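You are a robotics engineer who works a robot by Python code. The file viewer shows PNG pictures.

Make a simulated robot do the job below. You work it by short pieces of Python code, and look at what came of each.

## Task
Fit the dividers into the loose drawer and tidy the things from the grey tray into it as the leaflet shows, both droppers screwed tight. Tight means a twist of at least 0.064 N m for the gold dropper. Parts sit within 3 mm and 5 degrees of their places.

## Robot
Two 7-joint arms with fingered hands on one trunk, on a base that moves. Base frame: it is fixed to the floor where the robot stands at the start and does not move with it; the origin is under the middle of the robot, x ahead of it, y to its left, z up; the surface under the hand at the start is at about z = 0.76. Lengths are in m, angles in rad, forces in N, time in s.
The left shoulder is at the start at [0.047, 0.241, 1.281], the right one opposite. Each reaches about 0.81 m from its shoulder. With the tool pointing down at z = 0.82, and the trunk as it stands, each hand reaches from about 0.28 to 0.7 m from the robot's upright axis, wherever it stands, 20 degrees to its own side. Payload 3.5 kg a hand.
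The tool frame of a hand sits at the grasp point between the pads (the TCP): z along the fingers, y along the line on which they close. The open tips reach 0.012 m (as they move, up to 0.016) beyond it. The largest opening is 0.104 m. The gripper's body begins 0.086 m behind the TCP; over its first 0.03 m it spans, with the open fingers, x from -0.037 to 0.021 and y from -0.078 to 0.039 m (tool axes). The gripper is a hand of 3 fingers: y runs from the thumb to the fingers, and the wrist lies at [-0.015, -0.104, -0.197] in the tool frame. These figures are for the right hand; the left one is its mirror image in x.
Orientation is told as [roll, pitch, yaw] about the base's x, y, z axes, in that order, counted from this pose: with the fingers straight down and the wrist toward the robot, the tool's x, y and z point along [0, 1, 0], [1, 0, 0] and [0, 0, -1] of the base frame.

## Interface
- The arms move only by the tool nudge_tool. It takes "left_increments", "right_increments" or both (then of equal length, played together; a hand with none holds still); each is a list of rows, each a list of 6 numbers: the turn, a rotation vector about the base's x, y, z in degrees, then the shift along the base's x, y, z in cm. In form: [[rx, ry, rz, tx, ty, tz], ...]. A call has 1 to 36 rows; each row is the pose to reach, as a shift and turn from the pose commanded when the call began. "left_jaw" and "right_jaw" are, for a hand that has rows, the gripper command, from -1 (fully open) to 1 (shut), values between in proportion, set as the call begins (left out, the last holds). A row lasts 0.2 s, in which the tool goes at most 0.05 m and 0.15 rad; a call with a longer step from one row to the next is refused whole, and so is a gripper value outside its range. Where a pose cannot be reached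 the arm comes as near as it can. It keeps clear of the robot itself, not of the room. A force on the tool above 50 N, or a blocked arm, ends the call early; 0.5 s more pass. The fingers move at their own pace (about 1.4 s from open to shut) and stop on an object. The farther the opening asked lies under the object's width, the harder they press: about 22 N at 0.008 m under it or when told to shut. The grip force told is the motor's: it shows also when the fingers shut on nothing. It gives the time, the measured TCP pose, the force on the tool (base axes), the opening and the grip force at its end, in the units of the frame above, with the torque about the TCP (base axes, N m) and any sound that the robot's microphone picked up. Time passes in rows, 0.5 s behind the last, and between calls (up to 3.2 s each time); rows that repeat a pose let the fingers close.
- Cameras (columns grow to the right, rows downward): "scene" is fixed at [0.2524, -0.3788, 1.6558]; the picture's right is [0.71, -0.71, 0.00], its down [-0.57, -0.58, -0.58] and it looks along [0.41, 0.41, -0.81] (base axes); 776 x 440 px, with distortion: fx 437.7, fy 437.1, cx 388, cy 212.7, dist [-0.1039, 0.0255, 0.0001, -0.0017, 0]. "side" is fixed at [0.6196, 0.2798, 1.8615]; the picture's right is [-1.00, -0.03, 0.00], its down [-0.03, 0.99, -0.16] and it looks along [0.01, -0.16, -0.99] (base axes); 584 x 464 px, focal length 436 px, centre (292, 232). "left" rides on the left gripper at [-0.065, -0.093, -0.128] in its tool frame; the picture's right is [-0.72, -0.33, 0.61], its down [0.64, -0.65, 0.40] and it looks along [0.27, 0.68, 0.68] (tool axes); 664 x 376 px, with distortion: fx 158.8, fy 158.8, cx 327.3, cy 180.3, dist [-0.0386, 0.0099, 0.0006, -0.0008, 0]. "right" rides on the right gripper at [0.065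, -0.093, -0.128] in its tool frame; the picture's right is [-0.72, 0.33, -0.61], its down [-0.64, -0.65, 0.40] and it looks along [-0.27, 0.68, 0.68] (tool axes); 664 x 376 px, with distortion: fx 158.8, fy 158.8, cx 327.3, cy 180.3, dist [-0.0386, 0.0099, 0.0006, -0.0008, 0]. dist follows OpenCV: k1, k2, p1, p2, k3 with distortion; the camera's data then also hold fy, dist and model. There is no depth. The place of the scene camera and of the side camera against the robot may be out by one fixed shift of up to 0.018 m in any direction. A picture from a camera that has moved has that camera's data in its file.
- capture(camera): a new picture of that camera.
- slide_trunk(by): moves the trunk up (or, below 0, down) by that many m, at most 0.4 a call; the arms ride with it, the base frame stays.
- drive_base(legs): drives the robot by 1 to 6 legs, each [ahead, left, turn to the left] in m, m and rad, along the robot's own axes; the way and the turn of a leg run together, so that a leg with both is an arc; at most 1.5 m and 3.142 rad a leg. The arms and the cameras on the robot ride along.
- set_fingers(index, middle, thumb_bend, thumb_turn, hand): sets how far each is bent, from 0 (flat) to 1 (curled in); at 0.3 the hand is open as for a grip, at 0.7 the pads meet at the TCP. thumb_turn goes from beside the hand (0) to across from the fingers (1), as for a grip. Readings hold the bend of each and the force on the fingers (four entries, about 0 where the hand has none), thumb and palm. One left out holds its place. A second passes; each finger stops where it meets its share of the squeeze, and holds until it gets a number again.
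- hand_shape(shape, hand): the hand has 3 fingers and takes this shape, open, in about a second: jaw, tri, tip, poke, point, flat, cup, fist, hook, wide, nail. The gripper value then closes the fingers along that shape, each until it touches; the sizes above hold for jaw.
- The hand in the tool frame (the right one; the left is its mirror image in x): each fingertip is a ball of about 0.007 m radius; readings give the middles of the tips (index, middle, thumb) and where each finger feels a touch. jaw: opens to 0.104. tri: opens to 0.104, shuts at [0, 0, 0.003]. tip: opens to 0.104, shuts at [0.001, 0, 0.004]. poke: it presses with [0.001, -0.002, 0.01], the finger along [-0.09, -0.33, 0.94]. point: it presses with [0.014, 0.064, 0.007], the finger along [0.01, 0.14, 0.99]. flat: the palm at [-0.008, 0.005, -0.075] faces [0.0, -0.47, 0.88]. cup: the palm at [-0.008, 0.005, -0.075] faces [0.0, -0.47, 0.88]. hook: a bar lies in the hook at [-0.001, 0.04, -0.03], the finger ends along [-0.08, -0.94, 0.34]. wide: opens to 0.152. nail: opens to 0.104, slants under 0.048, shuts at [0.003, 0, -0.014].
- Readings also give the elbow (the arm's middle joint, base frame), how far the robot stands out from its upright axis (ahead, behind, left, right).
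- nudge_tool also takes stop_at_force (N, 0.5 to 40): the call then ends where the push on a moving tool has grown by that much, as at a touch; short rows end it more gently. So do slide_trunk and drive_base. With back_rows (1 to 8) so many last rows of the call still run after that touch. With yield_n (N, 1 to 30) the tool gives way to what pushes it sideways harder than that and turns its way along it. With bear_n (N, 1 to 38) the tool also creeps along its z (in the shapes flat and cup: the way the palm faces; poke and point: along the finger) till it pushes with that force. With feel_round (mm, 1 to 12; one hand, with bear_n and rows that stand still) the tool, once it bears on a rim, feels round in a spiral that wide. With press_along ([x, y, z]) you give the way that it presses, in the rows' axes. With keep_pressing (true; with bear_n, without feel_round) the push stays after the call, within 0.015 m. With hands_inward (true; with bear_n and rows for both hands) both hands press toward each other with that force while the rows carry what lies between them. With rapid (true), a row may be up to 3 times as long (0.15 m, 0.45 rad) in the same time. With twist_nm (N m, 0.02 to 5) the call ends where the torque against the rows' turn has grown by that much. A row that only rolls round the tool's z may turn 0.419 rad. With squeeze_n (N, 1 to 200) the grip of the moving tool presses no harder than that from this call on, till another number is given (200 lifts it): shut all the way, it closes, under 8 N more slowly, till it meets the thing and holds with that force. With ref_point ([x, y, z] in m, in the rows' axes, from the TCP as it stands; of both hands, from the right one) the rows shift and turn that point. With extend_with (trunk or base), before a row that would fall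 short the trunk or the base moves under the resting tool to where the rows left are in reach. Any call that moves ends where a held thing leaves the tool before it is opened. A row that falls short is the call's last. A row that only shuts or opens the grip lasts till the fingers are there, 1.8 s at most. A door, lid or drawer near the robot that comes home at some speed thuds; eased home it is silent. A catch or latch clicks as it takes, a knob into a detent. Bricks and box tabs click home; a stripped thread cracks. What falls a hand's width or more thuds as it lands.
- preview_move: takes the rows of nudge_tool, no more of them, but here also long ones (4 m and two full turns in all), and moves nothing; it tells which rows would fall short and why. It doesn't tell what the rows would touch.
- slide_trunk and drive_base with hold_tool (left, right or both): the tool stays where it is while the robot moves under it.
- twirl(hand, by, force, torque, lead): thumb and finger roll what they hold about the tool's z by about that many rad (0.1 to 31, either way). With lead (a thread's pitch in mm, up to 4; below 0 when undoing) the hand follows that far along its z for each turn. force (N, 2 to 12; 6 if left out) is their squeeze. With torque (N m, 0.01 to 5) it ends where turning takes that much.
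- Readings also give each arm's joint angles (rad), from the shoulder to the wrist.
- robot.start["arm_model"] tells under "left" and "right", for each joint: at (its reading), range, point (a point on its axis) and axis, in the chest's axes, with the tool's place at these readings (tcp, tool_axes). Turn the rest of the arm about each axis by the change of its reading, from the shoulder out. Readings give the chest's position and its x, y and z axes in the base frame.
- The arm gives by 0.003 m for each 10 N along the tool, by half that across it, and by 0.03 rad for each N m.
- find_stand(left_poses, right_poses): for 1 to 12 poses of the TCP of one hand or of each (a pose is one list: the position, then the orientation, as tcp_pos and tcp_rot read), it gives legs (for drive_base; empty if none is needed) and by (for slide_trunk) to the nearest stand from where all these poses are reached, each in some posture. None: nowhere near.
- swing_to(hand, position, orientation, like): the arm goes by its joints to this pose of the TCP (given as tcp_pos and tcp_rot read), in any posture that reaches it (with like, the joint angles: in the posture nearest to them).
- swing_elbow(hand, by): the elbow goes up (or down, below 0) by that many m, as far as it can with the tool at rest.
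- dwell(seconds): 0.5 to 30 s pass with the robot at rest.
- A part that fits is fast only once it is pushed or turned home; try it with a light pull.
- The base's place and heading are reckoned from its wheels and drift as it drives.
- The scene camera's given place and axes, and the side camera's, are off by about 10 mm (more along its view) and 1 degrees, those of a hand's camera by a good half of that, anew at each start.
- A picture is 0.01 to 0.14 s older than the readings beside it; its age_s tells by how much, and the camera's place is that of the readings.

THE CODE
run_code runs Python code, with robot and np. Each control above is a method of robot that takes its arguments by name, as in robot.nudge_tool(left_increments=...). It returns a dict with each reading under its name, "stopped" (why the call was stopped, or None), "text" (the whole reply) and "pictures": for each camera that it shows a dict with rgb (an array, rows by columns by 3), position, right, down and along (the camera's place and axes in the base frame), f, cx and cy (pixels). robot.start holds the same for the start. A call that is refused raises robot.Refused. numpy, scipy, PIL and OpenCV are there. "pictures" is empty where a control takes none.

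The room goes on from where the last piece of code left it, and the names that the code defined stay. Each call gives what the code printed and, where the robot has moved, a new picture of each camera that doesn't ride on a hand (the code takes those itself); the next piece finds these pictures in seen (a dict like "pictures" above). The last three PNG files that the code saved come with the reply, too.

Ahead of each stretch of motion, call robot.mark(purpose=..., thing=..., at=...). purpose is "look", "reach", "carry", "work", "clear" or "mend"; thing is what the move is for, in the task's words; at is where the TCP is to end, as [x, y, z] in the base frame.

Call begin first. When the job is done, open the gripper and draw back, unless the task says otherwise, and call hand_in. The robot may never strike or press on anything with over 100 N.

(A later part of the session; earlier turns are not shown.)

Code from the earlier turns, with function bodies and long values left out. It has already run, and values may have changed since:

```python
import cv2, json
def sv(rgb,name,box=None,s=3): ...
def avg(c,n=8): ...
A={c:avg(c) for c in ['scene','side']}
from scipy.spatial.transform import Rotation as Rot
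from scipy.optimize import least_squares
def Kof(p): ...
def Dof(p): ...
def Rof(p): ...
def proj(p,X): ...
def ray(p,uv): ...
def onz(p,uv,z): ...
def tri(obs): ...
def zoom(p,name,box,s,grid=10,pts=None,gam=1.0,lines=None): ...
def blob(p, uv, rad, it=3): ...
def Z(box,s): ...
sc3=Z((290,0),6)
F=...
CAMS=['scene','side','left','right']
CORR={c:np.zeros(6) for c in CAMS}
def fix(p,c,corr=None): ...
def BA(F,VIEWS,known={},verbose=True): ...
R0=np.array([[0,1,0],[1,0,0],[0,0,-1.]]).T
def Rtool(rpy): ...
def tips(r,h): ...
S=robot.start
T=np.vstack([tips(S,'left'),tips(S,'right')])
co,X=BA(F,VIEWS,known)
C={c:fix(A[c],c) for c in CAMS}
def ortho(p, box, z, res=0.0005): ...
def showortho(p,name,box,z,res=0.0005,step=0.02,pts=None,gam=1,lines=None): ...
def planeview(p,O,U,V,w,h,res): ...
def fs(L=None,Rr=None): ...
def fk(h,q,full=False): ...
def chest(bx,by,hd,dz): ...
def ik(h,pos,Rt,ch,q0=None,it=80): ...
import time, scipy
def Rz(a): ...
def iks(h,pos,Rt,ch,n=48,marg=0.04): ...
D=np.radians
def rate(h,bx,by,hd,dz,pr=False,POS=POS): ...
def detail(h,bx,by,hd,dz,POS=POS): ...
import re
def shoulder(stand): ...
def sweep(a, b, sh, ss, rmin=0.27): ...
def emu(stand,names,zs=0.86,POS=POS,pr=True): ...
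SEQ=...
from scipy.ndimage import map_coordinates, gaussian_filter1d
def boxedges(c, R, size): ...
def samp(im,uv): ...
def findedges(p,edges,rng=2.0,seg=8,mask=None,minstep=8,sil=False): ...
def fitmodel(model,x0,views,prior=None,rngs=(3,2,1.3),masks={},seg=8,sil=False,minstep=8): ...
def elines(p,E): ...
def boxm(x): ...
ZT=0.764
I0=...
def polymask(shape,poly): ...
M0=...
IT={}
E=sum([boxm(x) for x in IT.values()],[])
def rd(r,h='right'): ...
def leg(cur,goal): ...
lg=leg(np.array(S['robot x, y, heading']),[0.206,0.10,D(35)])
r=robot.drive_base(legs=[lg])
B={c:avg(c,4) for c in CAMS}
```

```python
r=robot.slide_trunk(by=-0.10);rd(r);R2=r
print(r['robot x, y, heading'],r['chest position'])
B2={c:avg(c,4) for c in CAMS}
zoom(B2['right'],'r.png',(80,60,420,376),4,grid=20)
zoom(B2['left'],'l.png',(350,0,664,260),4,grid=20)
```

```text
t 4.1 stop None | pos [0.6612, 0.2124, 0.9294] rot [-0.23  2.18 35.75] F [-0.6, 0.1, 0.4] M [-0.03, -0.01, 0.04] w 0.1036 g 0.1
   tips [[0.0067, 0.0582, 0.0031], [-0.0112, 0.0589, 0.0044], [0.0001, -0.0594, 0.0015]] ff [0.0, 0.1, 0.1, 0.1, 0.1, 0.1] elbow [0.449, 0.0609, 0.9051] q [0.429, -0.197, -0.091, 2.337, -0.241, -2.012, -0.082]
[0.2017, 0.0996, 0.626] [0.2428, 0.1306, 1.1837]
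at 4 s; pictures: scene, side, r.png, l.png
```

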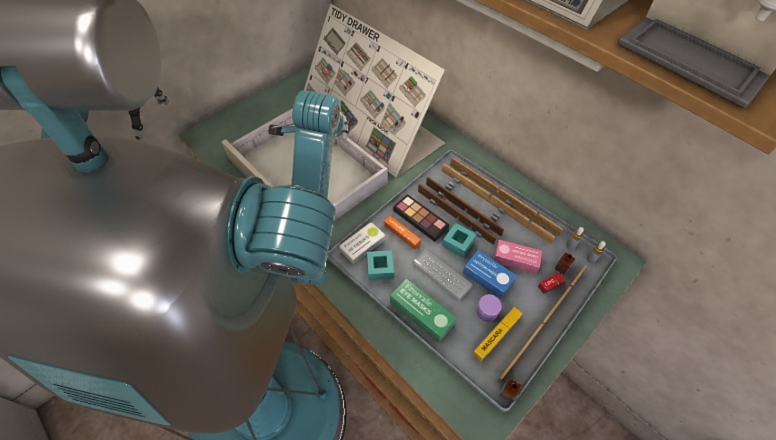

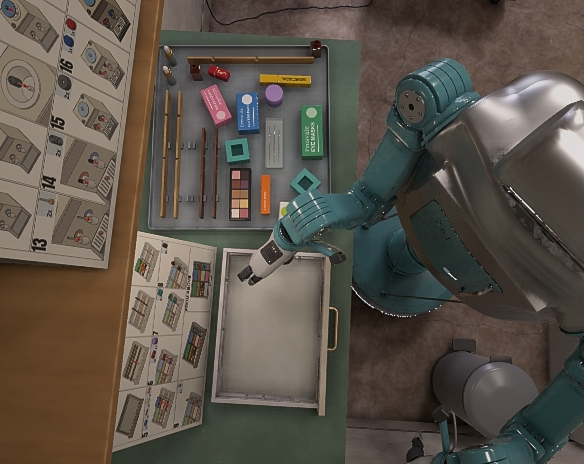

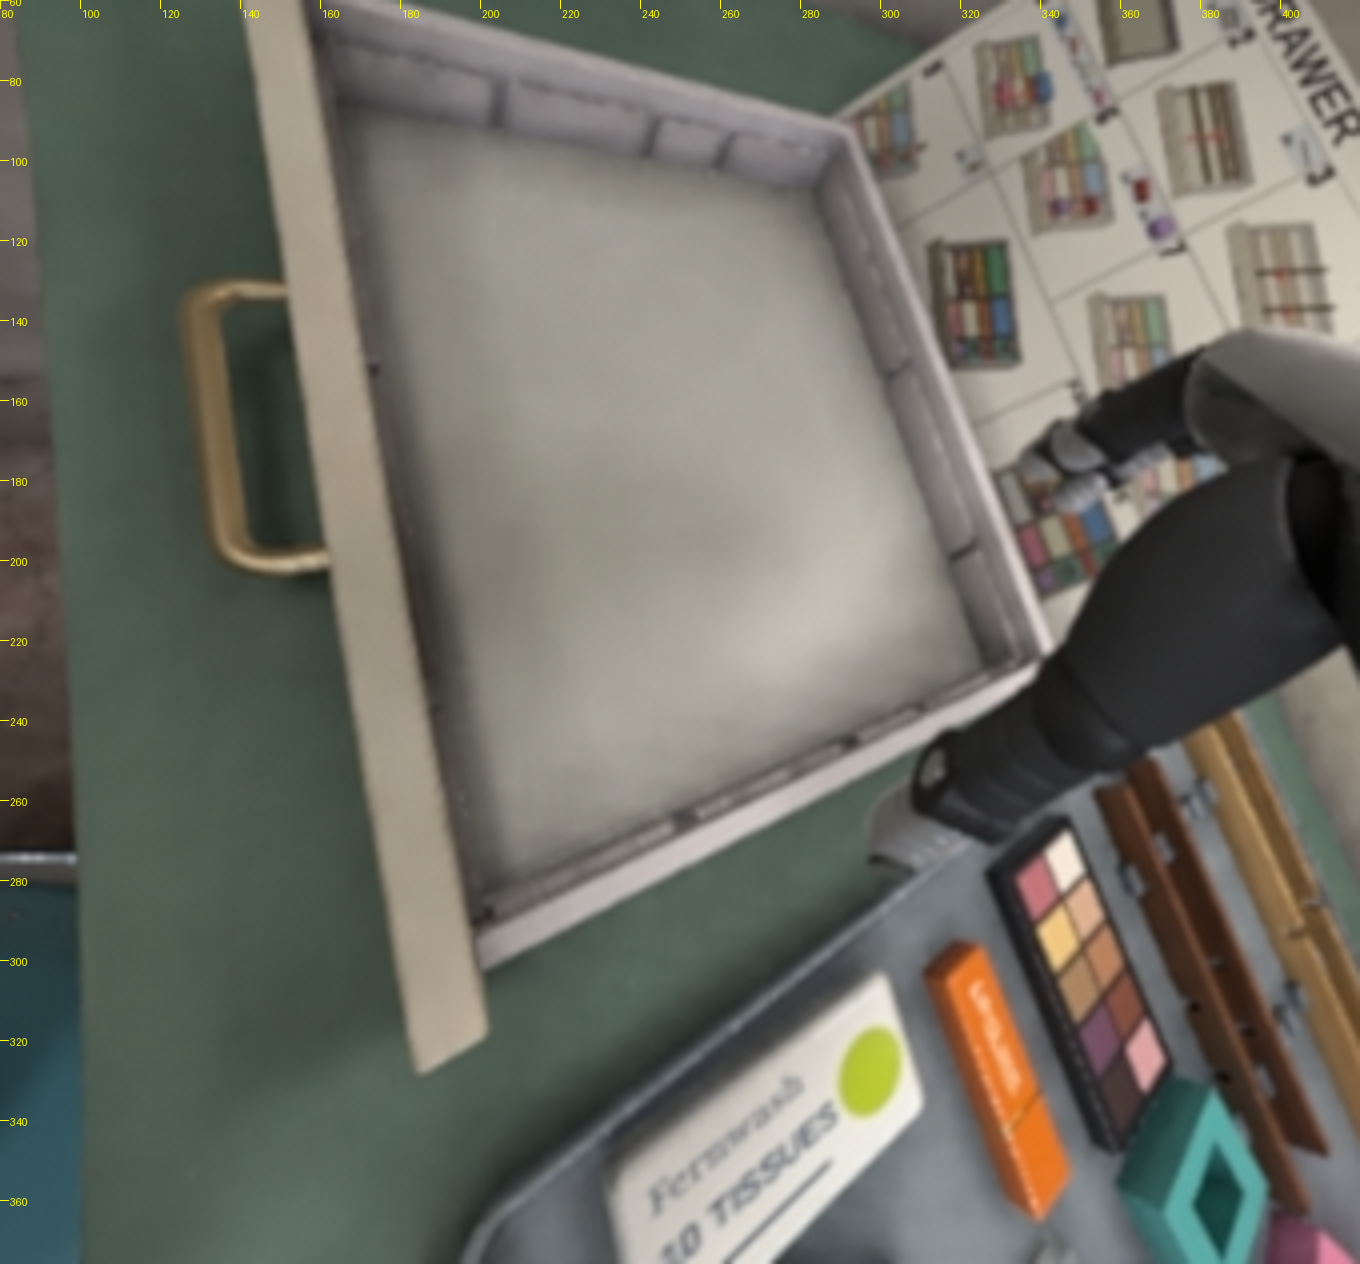

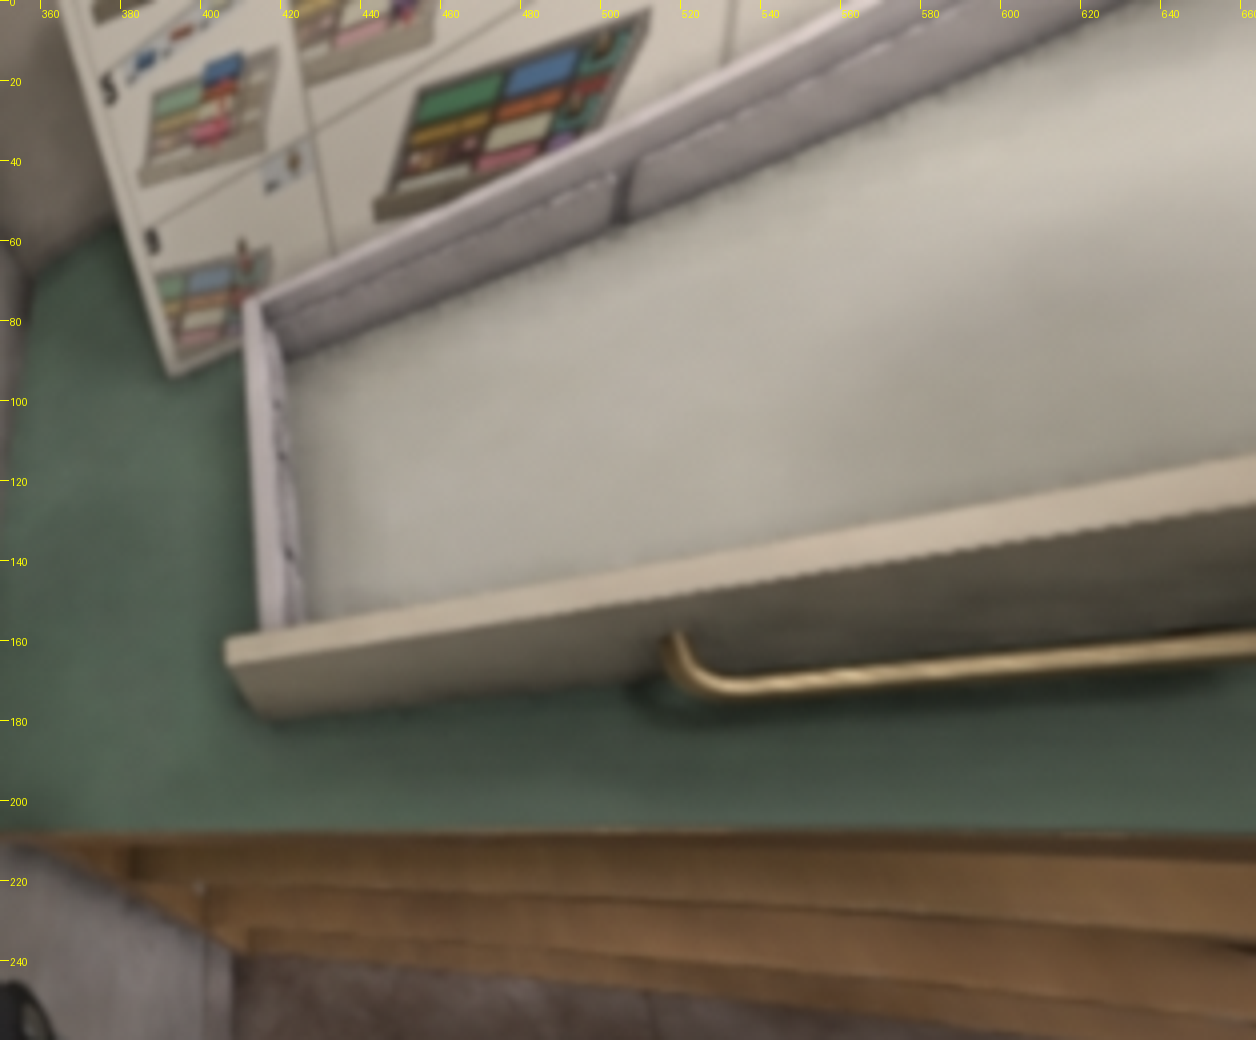

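```python
def drawer_boxes(x):
    cx,cy,ps,hx,hy,tw,zw,tf,hf,zf,z0,tl,zl,zb=x[:14];R=Rz(ps);c=np.array([cx,cy,0])
    def bx(x0,x1,y0,y1,za,zb_): return (c+R@np.array([(x0+x1)/2,(y0+y1)/2,(za+zb_)/2]),R,np.array([x1-x0,y1-y0,zb_-za]))
    return [bx(-hx-tf,-hx,-hf,hf,z0,zf),bx(hx,hx+tw,-hy-tw,hy+tw,z0,zw),bx(-hx,hx,hy,hy+tw,z0,zw),bx(-hx,hx,-hy-tw,-hy,z0,zw),
            bx(hx-tl,hx,-hy,hy,z0,zl),bx(-hx,-hx+tl,-hy,hy,z0,zl),bx(-hx,hx,hy-tl,hy,z0,zl),bx(-hx,hx,-hy,-hy+tl,z0,zl)]
def drawer_edges(x):
    cx,cy,ps,hx,hy,tw,zw,tf,hf,zf,z0,tl,zl,zb=x[:14];R=Rz(ps);c=np.array([cx,cy,0])
    E=boxedges(*drawer_boxes(x)[0]);ex,ey,ez=R.T
    W=lambda *p:c+R@np.array(p)
    for s in(-1,1):
        E+=[(W(-hx,s*(hy+tw),zw),W(hx+tw,s*(hy+tw),zw),ez,s*ey),(W(-hx,s*hy,zw),W(hx,s*hy,zw),ez,-s*ey),
            (W(-hx,s*(hy+tw),z0),W(hx+tw,s*(hy+tw),z0),-ez,s*ey),(W(hx+tw,s*(hy+tw),z0),W(hx+tw,s*(hy+tw),zw),ex,s*ey),
            (W(-hx+tl,s*(hy-tl),zb),W(hx-tl,s*(hy-tl),zb),-ez,-s*ey)]
    E+=[(W(hx+tw,-hy-tw,zw),W(hx+tw,hy+tw,zw),ez,ex),(W(hx,-hy,zw),W(hx,hy,zw),ez,-ex),(W(hx-tl,-hy+tl,zb),W(hx-tl,hy-tl,zb),-ez,-ex)]
    return E
def boxb(x): return [(np.array([x[0],x[1],(x[5]+x[6])/2]),Rz(x[2]),np.array([x[3],x[4],x[6]-x[5]]))]
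def hidden(cam,Xs,boxes,eps=0.0007,skip=0.0015):
    Xs=np.atleast_2d(Xs);hid=np.zeros(len(Xs),bool)
    for c,R,sz in boxes:
        o=(Xs-c)@R;d=(cam-Xs)@R;d=d/np.linalg.norm(d,axis=1)[:,None];d[np.abs(d)<1e-9]=1e-9;h=np.abs(sz)/2-eps
        t1=(-h-o)/d;t2=(h-o)/d;tn=np.minimum(t1,t2).max(1);tf=np.maximum(t1,t2).min(1)
        hid|=(tf>np.maximum(tn,skip))
    return hid
HM={'right':polymask((376,664),[(332,176),(340,162),(378,138),(440,147),(530,160),(600,150),(664,150),(664,376),(520,376),(470,300),(410,232),(365,256),(305,284),(293,277),(296,260),(309,240),(335,224),(347,197),(340,188)]),
'left':polymask((376,664),[(0,150),(135,160),(240,135),(285,134),(332,168),(325,190),(318,196),(336,230),(366,246),(379,280),(368,288),(335,280),(255,232),(190,305),(170,376),(0,376)])}
ODO={0:np.zeros(3),1:np.zeros(3)}   # reported frame of a stand -> world (stand 1)
PIV=np.array([0.7,0.1,0])
def toworld(p,o):
    R=Rz(o[2]);q=dict(p)
    q['position']=R@(p['position']-PIV)+PIV+[o[0],o[1],0]
    for k in('right','down','along'): q[k]=R@p[k]
    return q
def ptw(X_,o): return (np.array(X_)-PIV)@Rz(o[2]).T+PIV+[o[0],o[1],0]
V={}
def addview(n,c,p,stand,mask=None,objs=None):
    V[n]=dict(c=c,p=p,stand=stand,mask=HM.get(c) if mask is None else mask,objs=objs,nz=np.zeros(6))
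def cam(n,CO=None,OD=None,nz=None):
    v=V[n];c=v['c'];q=fix(v['p'],c,CO)
    if c in('left','right'):
        k=v['nz'] if nz is None else nz
        Rn=Rot.from_rotvec(k[:3]).as_matrix();q['position']=q['position']+k[3:]
        for a in('right','down','along'): q[a]=Rn@q[a]
        q=toworld(q,(ODO if OD is None else OD)[v['stand']])
    return q
addview('scene','scene',A['scene'],0,M0['scene']);addview('side','side',A['side'],0)
addview('left','left',A['left'],0);addview('right','right',A['right'],0)
addview('l1','left',B['left'],1);addview('r1','right',B['right'],1);addview('l2','left',B2['left'],1);addview('r2','right',B2['right'],1)
DR=np.array([0.6725,0.3505,D(-1.5),0.1185,0.169,0.008,0.81,0.013,0.19,0.821,0.757,0.005,0.788,0.763])
for n,f in(('r1','a.png'),('r2','b.png')):
    p=cam(n);zoom(p,f,(80,30,440,376),3.8,grid=20,lines=elines(p,drawer_edges(DR)+sum([boxm(IT[k]) for k in('tis','orange','pal','h1','h2')],[])))
```

```text
at 4 s; pictures: a.png, b.png
```

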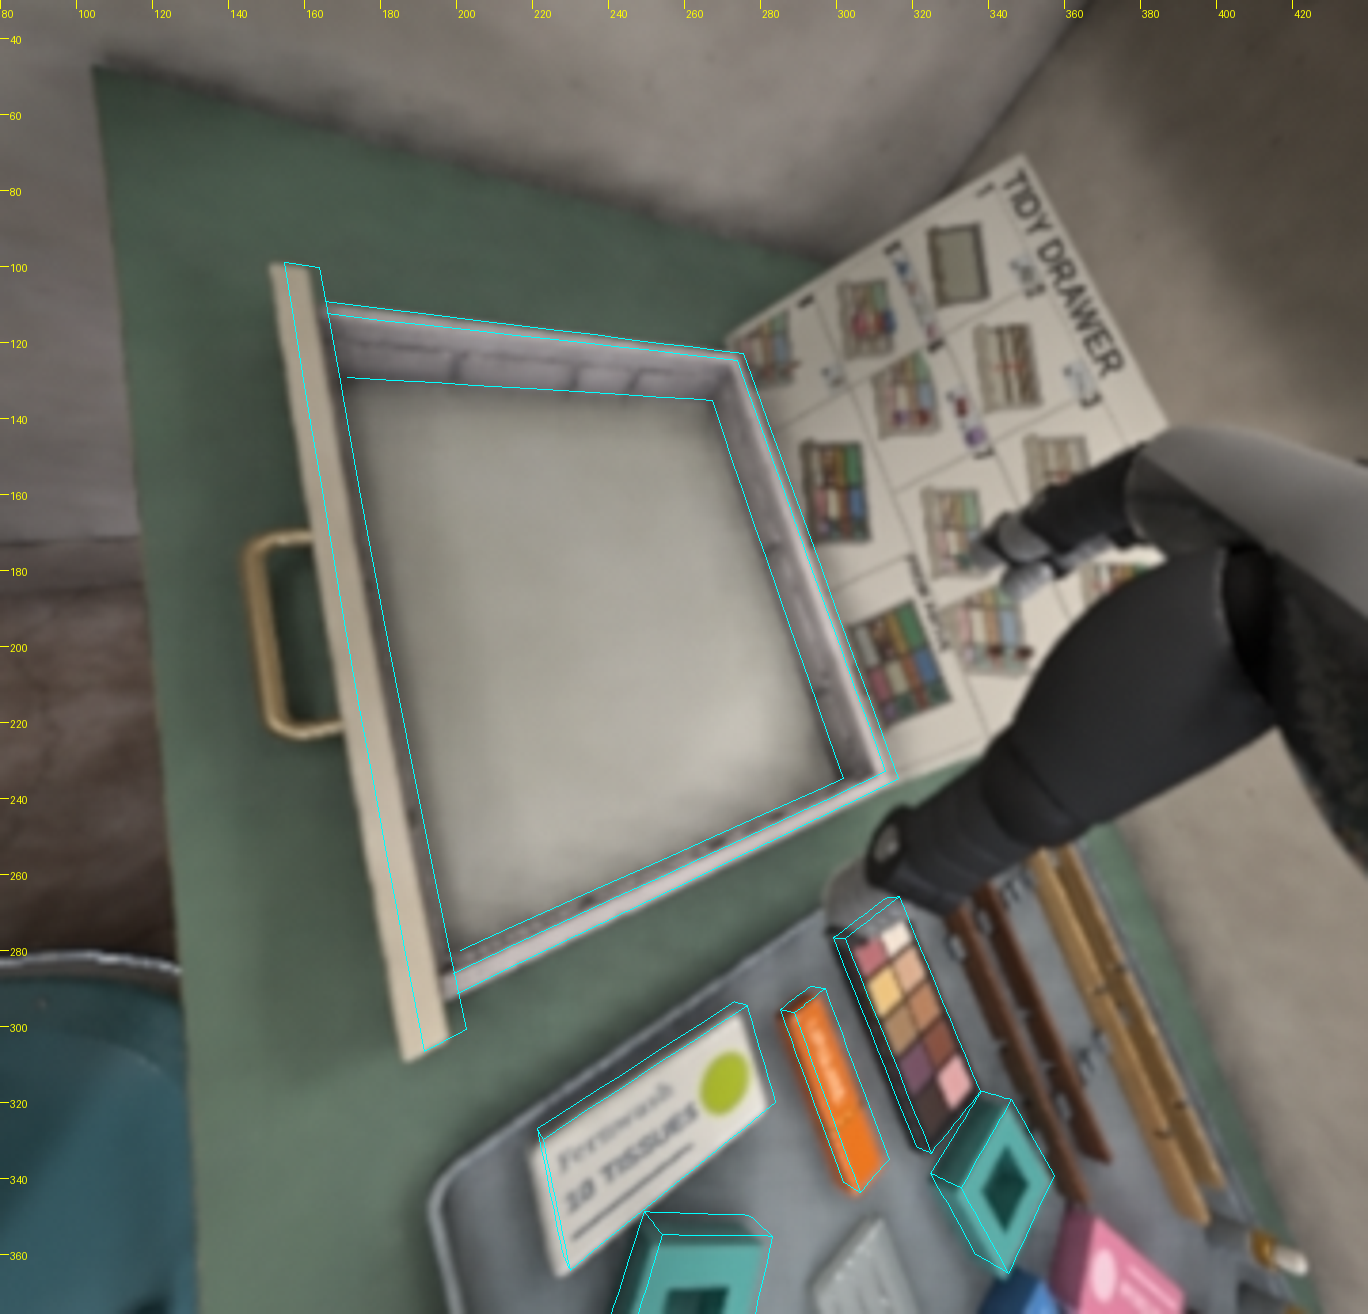

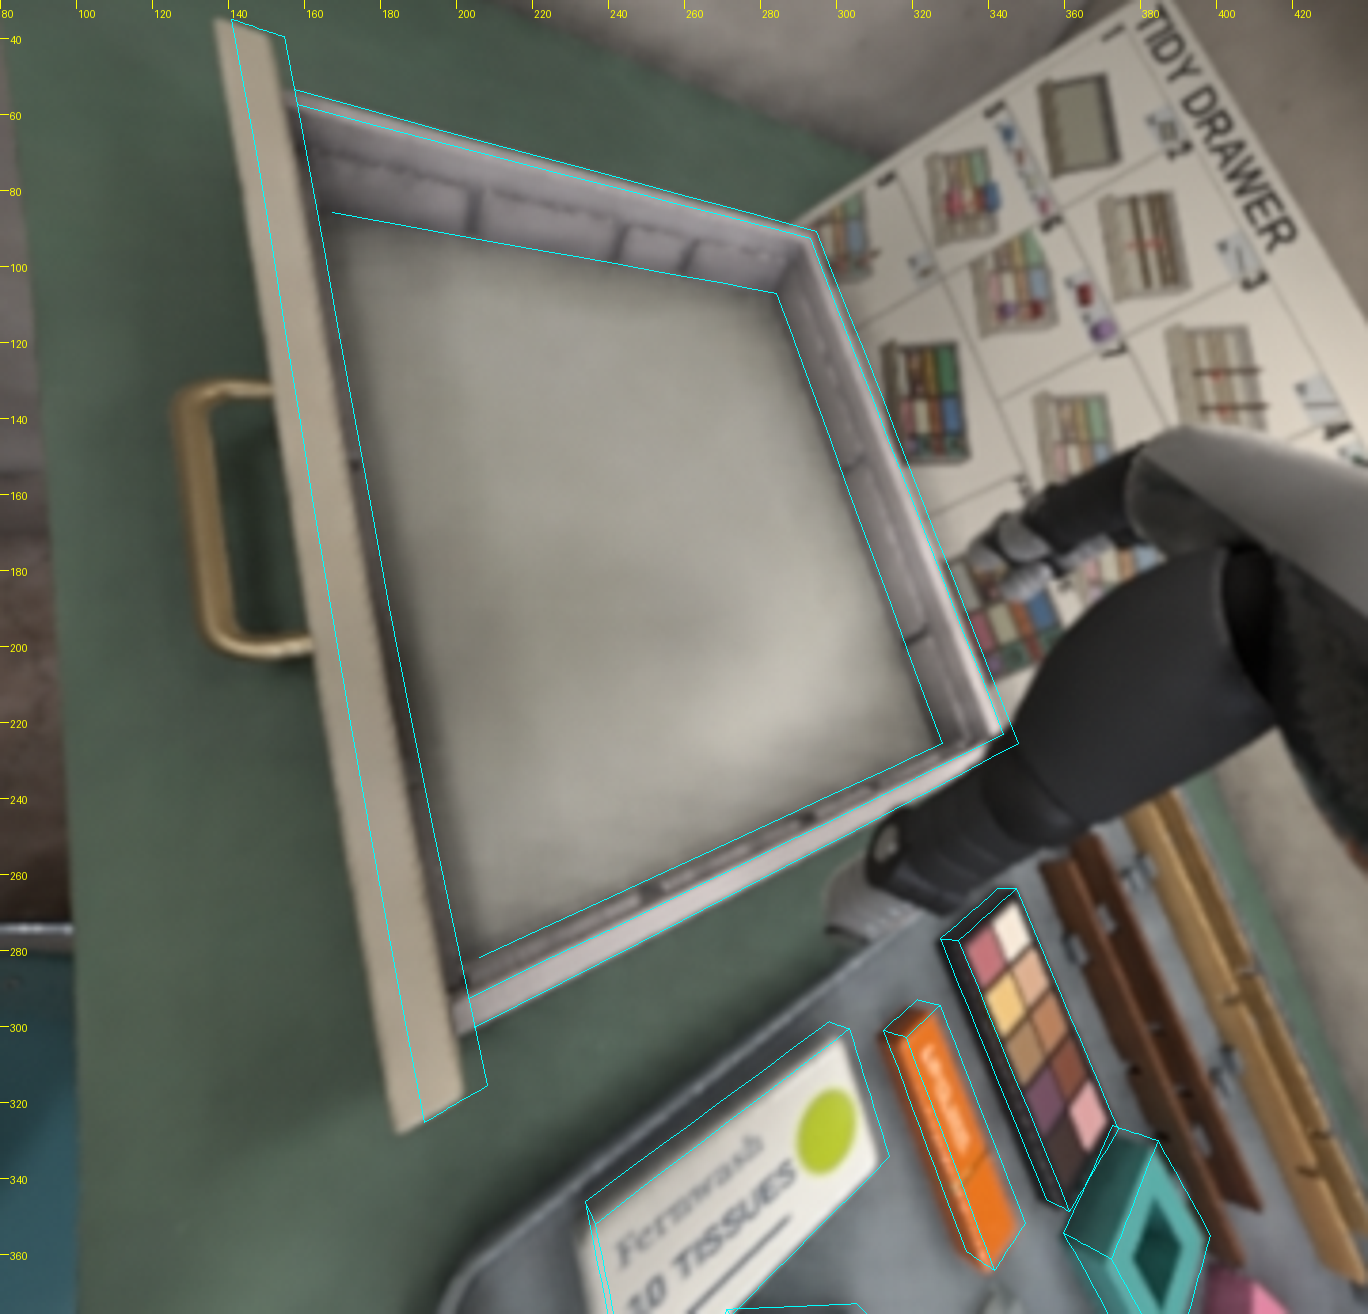

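```python
from scipy.spatial.transform import Slerp
STAND=1
def RT(yaw,roll=0,pitch=0):
    # yaw about z; roll and pitch about the yawed x and y (deg)
    return Rot.from_euler('xyz',D([roll,pitch,yaw])).as_matrix()@R0
def w2r(p,R):
    o=ODO[STAND];Q=Rz(-o[2]);return Q@(np.array(p,float)-PIV-[o[0],o[1],0])+PIV,Q@R
def r2w(p,R):
    o=ODO[STAND];return ptw(p,o),Rz(o[2])@R
def meas(r,h='right'): return r2w(np.array(r[h+'_tcp_pos']),Rtool(r[h+'_tcp_rot']))
def eul(R): return np.degrees(Rot.from_matrix(R@R0.T).as_euler('xyz'))
CMD=[np.array(R2['right_tcp_pos']),Rtool(R2['right_tcp_rot'])]   # in the reported frame
def cmdw(): return r2w(*CMD)
def torows(poses):
    rows=[]
    for p,R in poses:
        p,R=w2r(p,R);rows.append([float(v) for v in np.r_[np.degrees(Rot.from_matrix(R@CMD[1].T).as_rotvec()),(p-CMD[0])*100]])
    return rows
def plan(wps,v=0.04,w=0.12,blend=0.03,acc=0.012,vend=0.006):
    P_=[cmdw()]+[(np.array(p,float),R) for p,R in wps];k=v/w
    pts=[]
    for (a,Ra),(b,Rb) in zip(P_[:-1],P_[1:]):
        L=max(np.linalg.norm(b-a),k*Rot.from_matrix(Rb@Ra.T).magnitude());n=max(1,int(np.ceil(L/0.001)))
        s=np.linspace(0,1,n+1)[1:];rr=Slerp([0,1],Rot.from_matrix([Ra,Rb]))(s)
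        pts.append(np.c_[a+s[:,None]*(b-a),(rr*Rot.from_matrix(P_[0][1]).inv()).as_rotvec()])
    Y=np.vstack([np.r_[P_[0][0],0,0,0][None]]+pts)
    if blend and len(wps)>1:
        m=min(int(blend/0.001),len(Y)-1)
        if m>1:
            Z_=np.vstack([2*Y[0]-Y[m:0:-1],Y,2*Y[-1]-Y[-2:-m-2:-1]]);ker=np.hanning(2*m+1);ker/=ker.sum()
            Y=np.stack([np.convolve(Z_[:,i],ker,'valid') for i in range(6)],1)
    d=np.diff(Y,axis=0);s=np.r_[0,np.cumsum(np.maximum(np.linalg.norm(d[:,:3],axis=1),k*np.linalg.norm(d[:,3:],axis=1))+1e-9)];L=s[-1]
    for n in range(1,80):
        i=np.arange(n);st=np.minimum(v,np.minimum(acc*(i+1),vend+acc*(n-1-i)))
        if st.sum()>=L: break
    ss=np.cumsum(st)*L/st.sum()
    Q=np.stack([np.interp(ss,s,Y[:,i]) for i in range(6)],1)
    return [(q[:3],Rot.from_rotvec(q[3:]).as_matrix()@P_[0][1]) for q in Q]
def pv(poses):
    t=robot.preview_move(right_increments=torows(poses))['text'].split('\n')[0];return t
LOG=[]
def play(poses,jaw=None,check=True,quiet=False,**kw):
    global last
    rows=torows(poses)
    if check:
        t=pv(poses)
        if 'every row' not in t: raise RuntimeError(t)
    if jaw is not None: kw['right_jaw']=float(np.clip(1-jaw/0.052,-1,1))
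    r=robot.nudge_tool(right_increments=rows,**kw);last=r
    goal=w2r(*poses[-1]);m=(np.array(r['right_tcp_pos']),Rtool(r['right_tcp_rot']))
    e=m[0]-goal[0];er=np.degrees(Rot.from_matrix(m[1]@goal[1].T).as_rotvec())
    if r['stopped'] or 'bear_n' in kw or 'yield_n' in kw or np.linalg.norm(e)>0.004 or np.linalg.norm(er)>1.5: CMD[:]=m
    else: CMD[:]=goal
    LOG.append((goal,m,r))
    if not quiet:
        rd(r);print('   rows',len(rows),'err mm',(e*1000).round(1),'deg',er.round(2))
    return r
def go(wps,jaw=None,v=0.04,blend=0.03,acc=0.012,vend=0.006,hold=0,**kw):
    ps=plan(wps,v=v,w=min(0.13,3*v+0.01),blend=blend,acc=acc,vend=vend);ps+=ps[-1:]*hold
    return play(ps,jaw,**kw)
def snap(n,cams=('right',),k=3):
    out={}
    for c in cams:
        p=avg(c,k);addview(n+c[0] if c in('left','right') else n+c,c,p,STAND);out[c]=p
    return out
robot.mark(purpose='reach',thing='long divider',at=[0.927,-0.074,0.78])
r=go([((0.927,-0.074,0.85),RT(1.5))],jaw=0.024)
snap('h1_',('right','side','scene'))
zoom(cam('h1_r'),'a.png',(0,0,664,376),2.2,grid=20,lines=elines(cam('h1_r'),sum([boxm(IT[k]) for k in('pal','h1','pink','blue','orange')],[])))
```

```text
t 7.2 stop None | pos [0.9276, -0.0733, 0.8493] rot [0.29 0.29 1.38] F [-0.8, 0.4, -1.2] M [-0.02, 0.03, 0.05] w 0.0235 g 0.1
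   tips [[0.0056, 0.0192, 0.0039], [-0.0111, 0.0187, 0.0042], [0.0001, -0.0198, 0.0036]] ff [0.0, 0.0, 0.0, 0.1, 0.1, 0.1] elbow [0.5715, -0.1229, 0.9346] q [0.431, 0.499, 0.48, 1.592, 0.246, -1.429, 0.12]
   >> right joints allow a turn about the tool's z of: [1.92, -1.571]
   rows 13 err mm [ 0.6  0.7 -0.7] deg [ 0.28  0.29 -0.13]
at 7 s; pictures: scene, side, a.png
```

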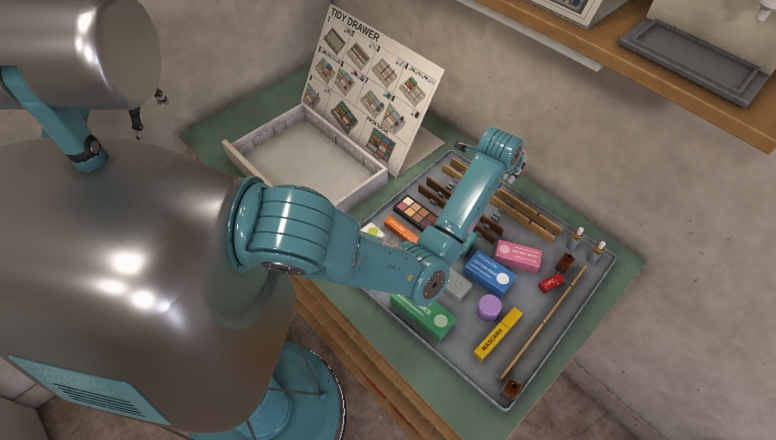

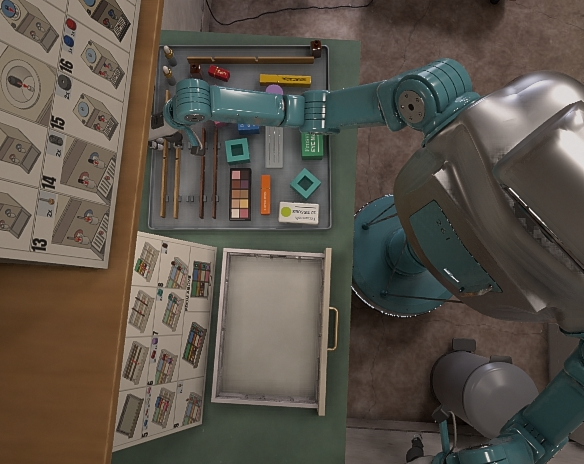

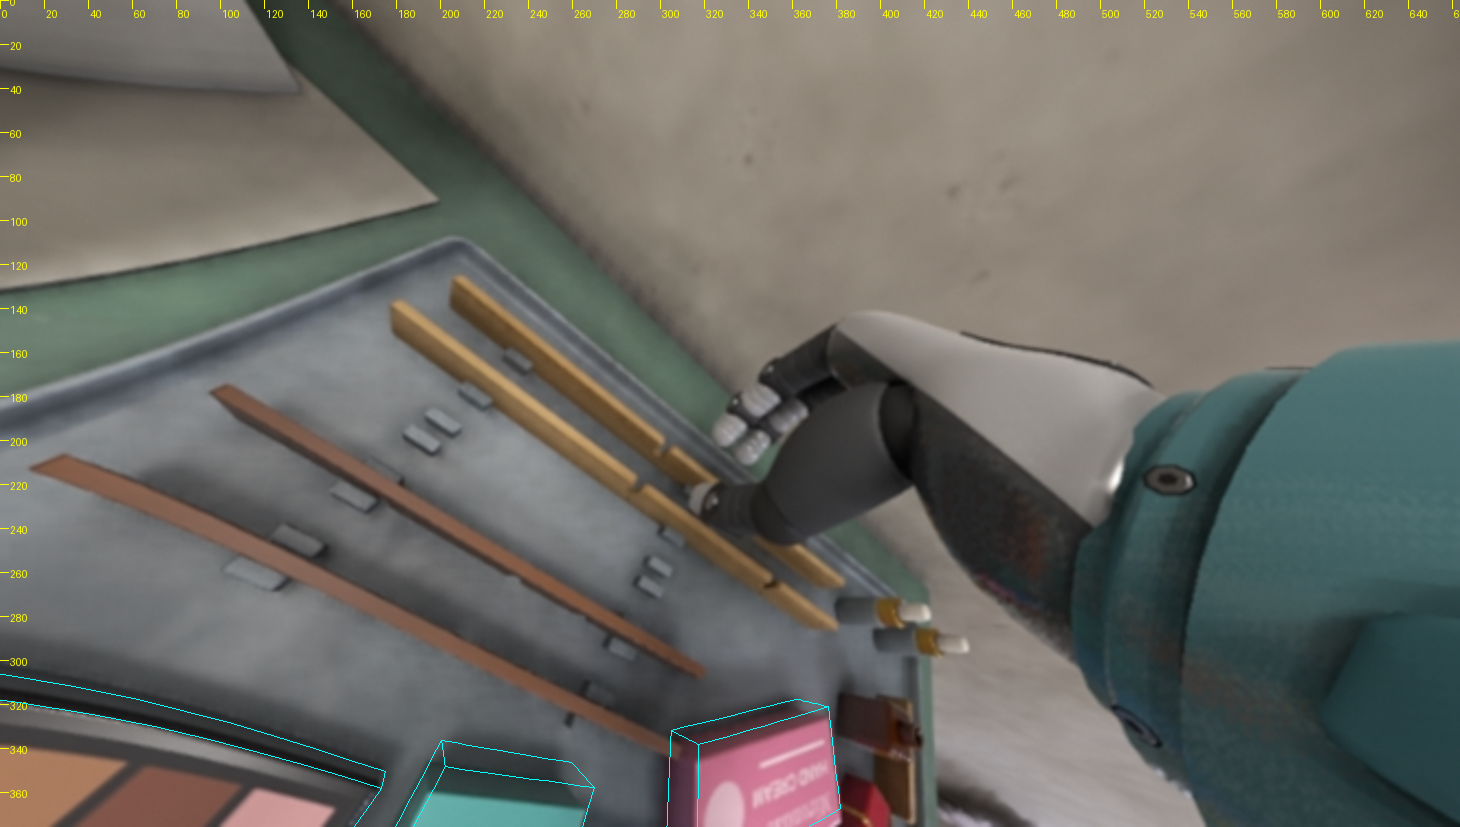

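```python
def addF(view,z,d):
    for k,v in d.items(): F.setdefault(k,{})[view]=np.array(z(*v))
addF('r1',Z((80,30),3.8),dict(lime=(723,1083),ppink=(953,1083),pcream=(896,936),prose=(869,957),pyel=(885,993),h1=(1005,1190),fRo=(403,1061),fRi=(449,1039),fLo=(269,265),fLi=(307,268),dBL=(737,356),lTL=(1022,153)))
addF('scene',sc3,dict(lTL=(244,20)))
addF('r2',Z((80,60),4),dict(lime=(870,1072),ppink=(1146,1058),pcream=(1065,860),prose=(1036,886),pyel=(1058,937),fRo=(417,1076),fRi=(489,1033),dBL=(850,126)))
addF('r2',Z((80,30),3.8),dict(fLo=(213,17),fLi=(266,32)))
addF('l2',Z((350,0),4),dict(dBL=(243,300),fLo=(225,666),fLi=(224,638)))
addF('l1',Z((0,0),2),dict(dBL=(839,208),fLo=(836,374),fLi=(835,362),lTL=(743,20)))
V['h1_r']['mask']=polymask((376,664),[(320,196),(345,162),(378,138),(440,147),(530,160),(600,150),(664,150),(664,376),(520,376),(470,300),(410,232),(360,251),(318,239),(309,226),(318,215),(330,212)])
for n in('h1_side','h1_scene'): V[n]['objs']=[]
PT=dict(X)
PT['lTL']=tri([(cam(v),F['lTL'][v]) for v in F['lTL']])[0]
KN={k:(0,T[i]) for i,k in enumerate(['Li','Lm','Lt','Ri','Rm','Rt'])}
OB={}
def addobj(n,edges,boxes,x,prior,sil=False,fit=True): OB[n]=dict(e=edges,b=boxes,x=np.array(x,float),x0=np.array(x,float),pr=np.array(prior,float),sil=sil,fit=fit)
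DR[0]-=0.003;DR[3]+=0.002
addobj('drawer',drawer_edges,drawer_boxes,DR,[.01,.01,.03,.004,.004,.002,.004,.002,.004,.004,.004,.001,.0005,.004])
IT['blue'][[1,2,4]]=[-0.187,D(3.5),0.1];IT['pal'][[0,3]]=[0.762,0.052];IT['clear'][[5,6]]=[0.76,0.772]
for k,x in IT.items():
    x=x.copy();x[5]=0.76;dv=k[0] in'LS'
    if dv: x[3]=0.005;x[6]=0.785
    addobj(k,boxm,boxb,x,[.01,.01,.05,.0003 if dv else .002,.003,.001,.003],sil=dv,fit=k not in('clear',))
OB['L2']['x'][0]=0.928;OB['S1']['x'][0]=0.8615;OB['S2']['x'][0]=0.829
def gather(vn,names,rng,seg=10,occ=None):
    p=cam(vn);out=[]
    allb=sum([OB[k]['b'](OB[k]['x']) for k in (occ or OB)],[])
    for k in names:
        E=OB[k]['e'](OB[k]['x']);ob=findedges(p,E,rng,seg,V[vn]['mask'],sil=OB[k]['sil'])
        if not ob: continue
        ok=np.ones(len(ob),bool)
        Aa=np.array([E[o[0]][0] for o in ob]);Bb=np.array([E[o[0]][1] for o in ob]);t=np.array([o[1] for o in ob])
        Xs=Aa+t[:,None]*(Bb-Aa);ok=~hidden(p['position'],Xs,allb)
        ob=[o for o,g in zip(ob,ok) if g]
        if ob: out.append((k,)+tuple(np.array([o[j] for o in ob]) for j in range(5)))
    return out
def globalfit(rng,views=None,objs=None,useedges=True,cams=CAMS,stands=(0,),verbose=True,usepts=True):
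    views=views or list(V);objs=[k for k in (objs if objs is not None else OB) if OB[k]['fit']] if useedges else []
    G={v:gather(v,[k for k in objs if V[v]['objs'] is None or k in V[v]['objs']],rng) for v in views}
    blocks=[('c',c,CORR[c]) for c in cams]+[('o',s,ODO[s]) for s in stands]+[('n',v,V[v]['nz']) for v in views if V[v]['c'] in('left','right')]+[('b',k,OB[k]['x']) for k in objs]
    if usepts: blocks+=[('p',k,PT[k]) for k in F if k not in KN]
    off=np.cumsum([0]+[len(b[2]) for b in blocks]);x0=np.concatenate([b[2] for b in blocks]);cache={}
    def res(x):
        co=dict(CORR);od=dict(ODO);nz={};ob={};pt=dict(PT);r=[]
        for (ty,k,_),a,b in zip(blocks,off[:-1],off[1:]):
            v=x[a:b]
            if ty=='c': co[k]=v;r.append(v/([.014]*3+[.02]*3 if k in('scene','side') else [.008]*3+[.005]*3))
            elif ty=='o': od[k]=v;r.append(v/[.01,.01,.02])
            elif ty=='n': nz[k]=v;r.append(v/([.001]*3+[.0005]*3))
            elif ty=='b':
                key=(k,v.tobytes())
                if key not in cache:
                    E=OB[k]['e'](v);cache[key]=(np.array([e[0] for e in E]),np.array([e[1] for e in E]))
                ob[k]=cache[key];r.append((v-OB[k]['x0'])/OB[k]['pr'])
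            else: pt[k]=v
        for k,(s,p_) in KN.items(): pt[k]=ptw(p_,od[s])
        for v in views:
            p=cam(v,co,od,nz.get(v))
            if G[v]:
                Xs=np.vstack([ob[k][0][i]+t[:,None]*(ob[k][1][i]-ob[k][0][i]) for k,i,t,uv,nr,w in G[v]])
                uv,nr,w=[np.concatenate([g[j] for g in G[v]]) for j in(3,4,5)]
                e=((proj(p,Xs)-uv)*nr).sum(1)*w/0.4
                r.append(np.sign(e)*np.sqrt(np.log1p(e*e)))
            ks=[k for k in F if v in F[k]] if usepts else []
            if ks:
                e=((proj(p,[pt[k] for k in ks])-[F[k][v] for k in ks])/np.array([[1.0 if k in KN else 0.4] for k in ks])).ravel()
                r.append(np.sign(e)*np.sqrt(2*(np.sqrt(1+e*e)-1)))
        return np.concatenate(r)
    s=least_squares(res,x0,x_scale=0.001,max_nfev=12,diff_step=None)
    sdv=np.sqrt(np.diag(np.linalg.pinv(s.jac.T@s.jac)))
    for (ty,k,_),a,b in zip(blocks,off[:-1],off[1:]):
        v=s.x[a:b].copy()
        if ty=='c': CORR[k]=v
        elif ty=='o': ODO[k]=v
        elif ty=='n': V[k]['nz']=v
        elif ty=='b': OB[k]['x']=v
        else: PT[k]=v
        if verbose and ty!='p':
            u=v*1000
            if ty in'bo': u[2]=np.degrees(v[2])
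            print(ty,k,u.round(2 if ty=='o' else 1),'sd',(sdv[a:b]*1000).round(1) if ty!='n' else '')
    print('cost',s.cost,len(s.fun))
t0=time.time()
globalfit(2,useedges=False)
print(time.time()-t0)
p=cam('h1_r');E=sum([o['e'](o['x']) for o in OB.values()],[])
zoom(p,'a.png',(0,100,440,376),3.3,grid=20,lines=elines(p,E))
p=cam('r2');zoom(p,'b.png',(80,30,440,376),3.8,grid=20,lines=elines(p,E))
```

```text
c scene [ -7.3  -7.7  -4.9 -14.7  -9.4  37.3] sd [3.2 4.  2.8 4.3 3.5 3.5]
c side [  2.4   1.8 -10.    2.4  10.9   8.2] sd [4.4 6.  3.2 6.  4.9 2.7]
c left [ 6.1  3.7 -4.7 -6.9 -1.2  8.3] sd [3.9 3.3 2.6 0.9 1.2 1.4]
c right [-2.5  1.3  2.3 -5.9 -0.1 -1.7] sd [2.6 3.6 2.1 0.9 1.  1.3]
o 0 [-5.67  0.5  -0.12] sd [1.5 1.4 2.8]
n left [ 0.3  0.2  0.   0.   0.1 -0. ] sd 
n right [-0.1  0.  -0.1  0.  -0.  -0.1] sd 
n l1 [-0.2 -0.6 -0.1  0.3 -0.2  0.2] sd 
n r1 [ 0.6  0.3  0.3  0.1  0.3 -0. ] sd 
n l2 [ 0.1  0.4  0.2 -0.2  0.1 -0.1] sd 
n r2 [-0.5 -0.2 -0.1 -0.2 -0.3  0.1] sd 
n h1_r [-0. -0. -0.  0.  0. -0.] sd 
cost 37.60962752615823 293
5.002289533615112
at 7 s; pictures: a.png, b.png
```

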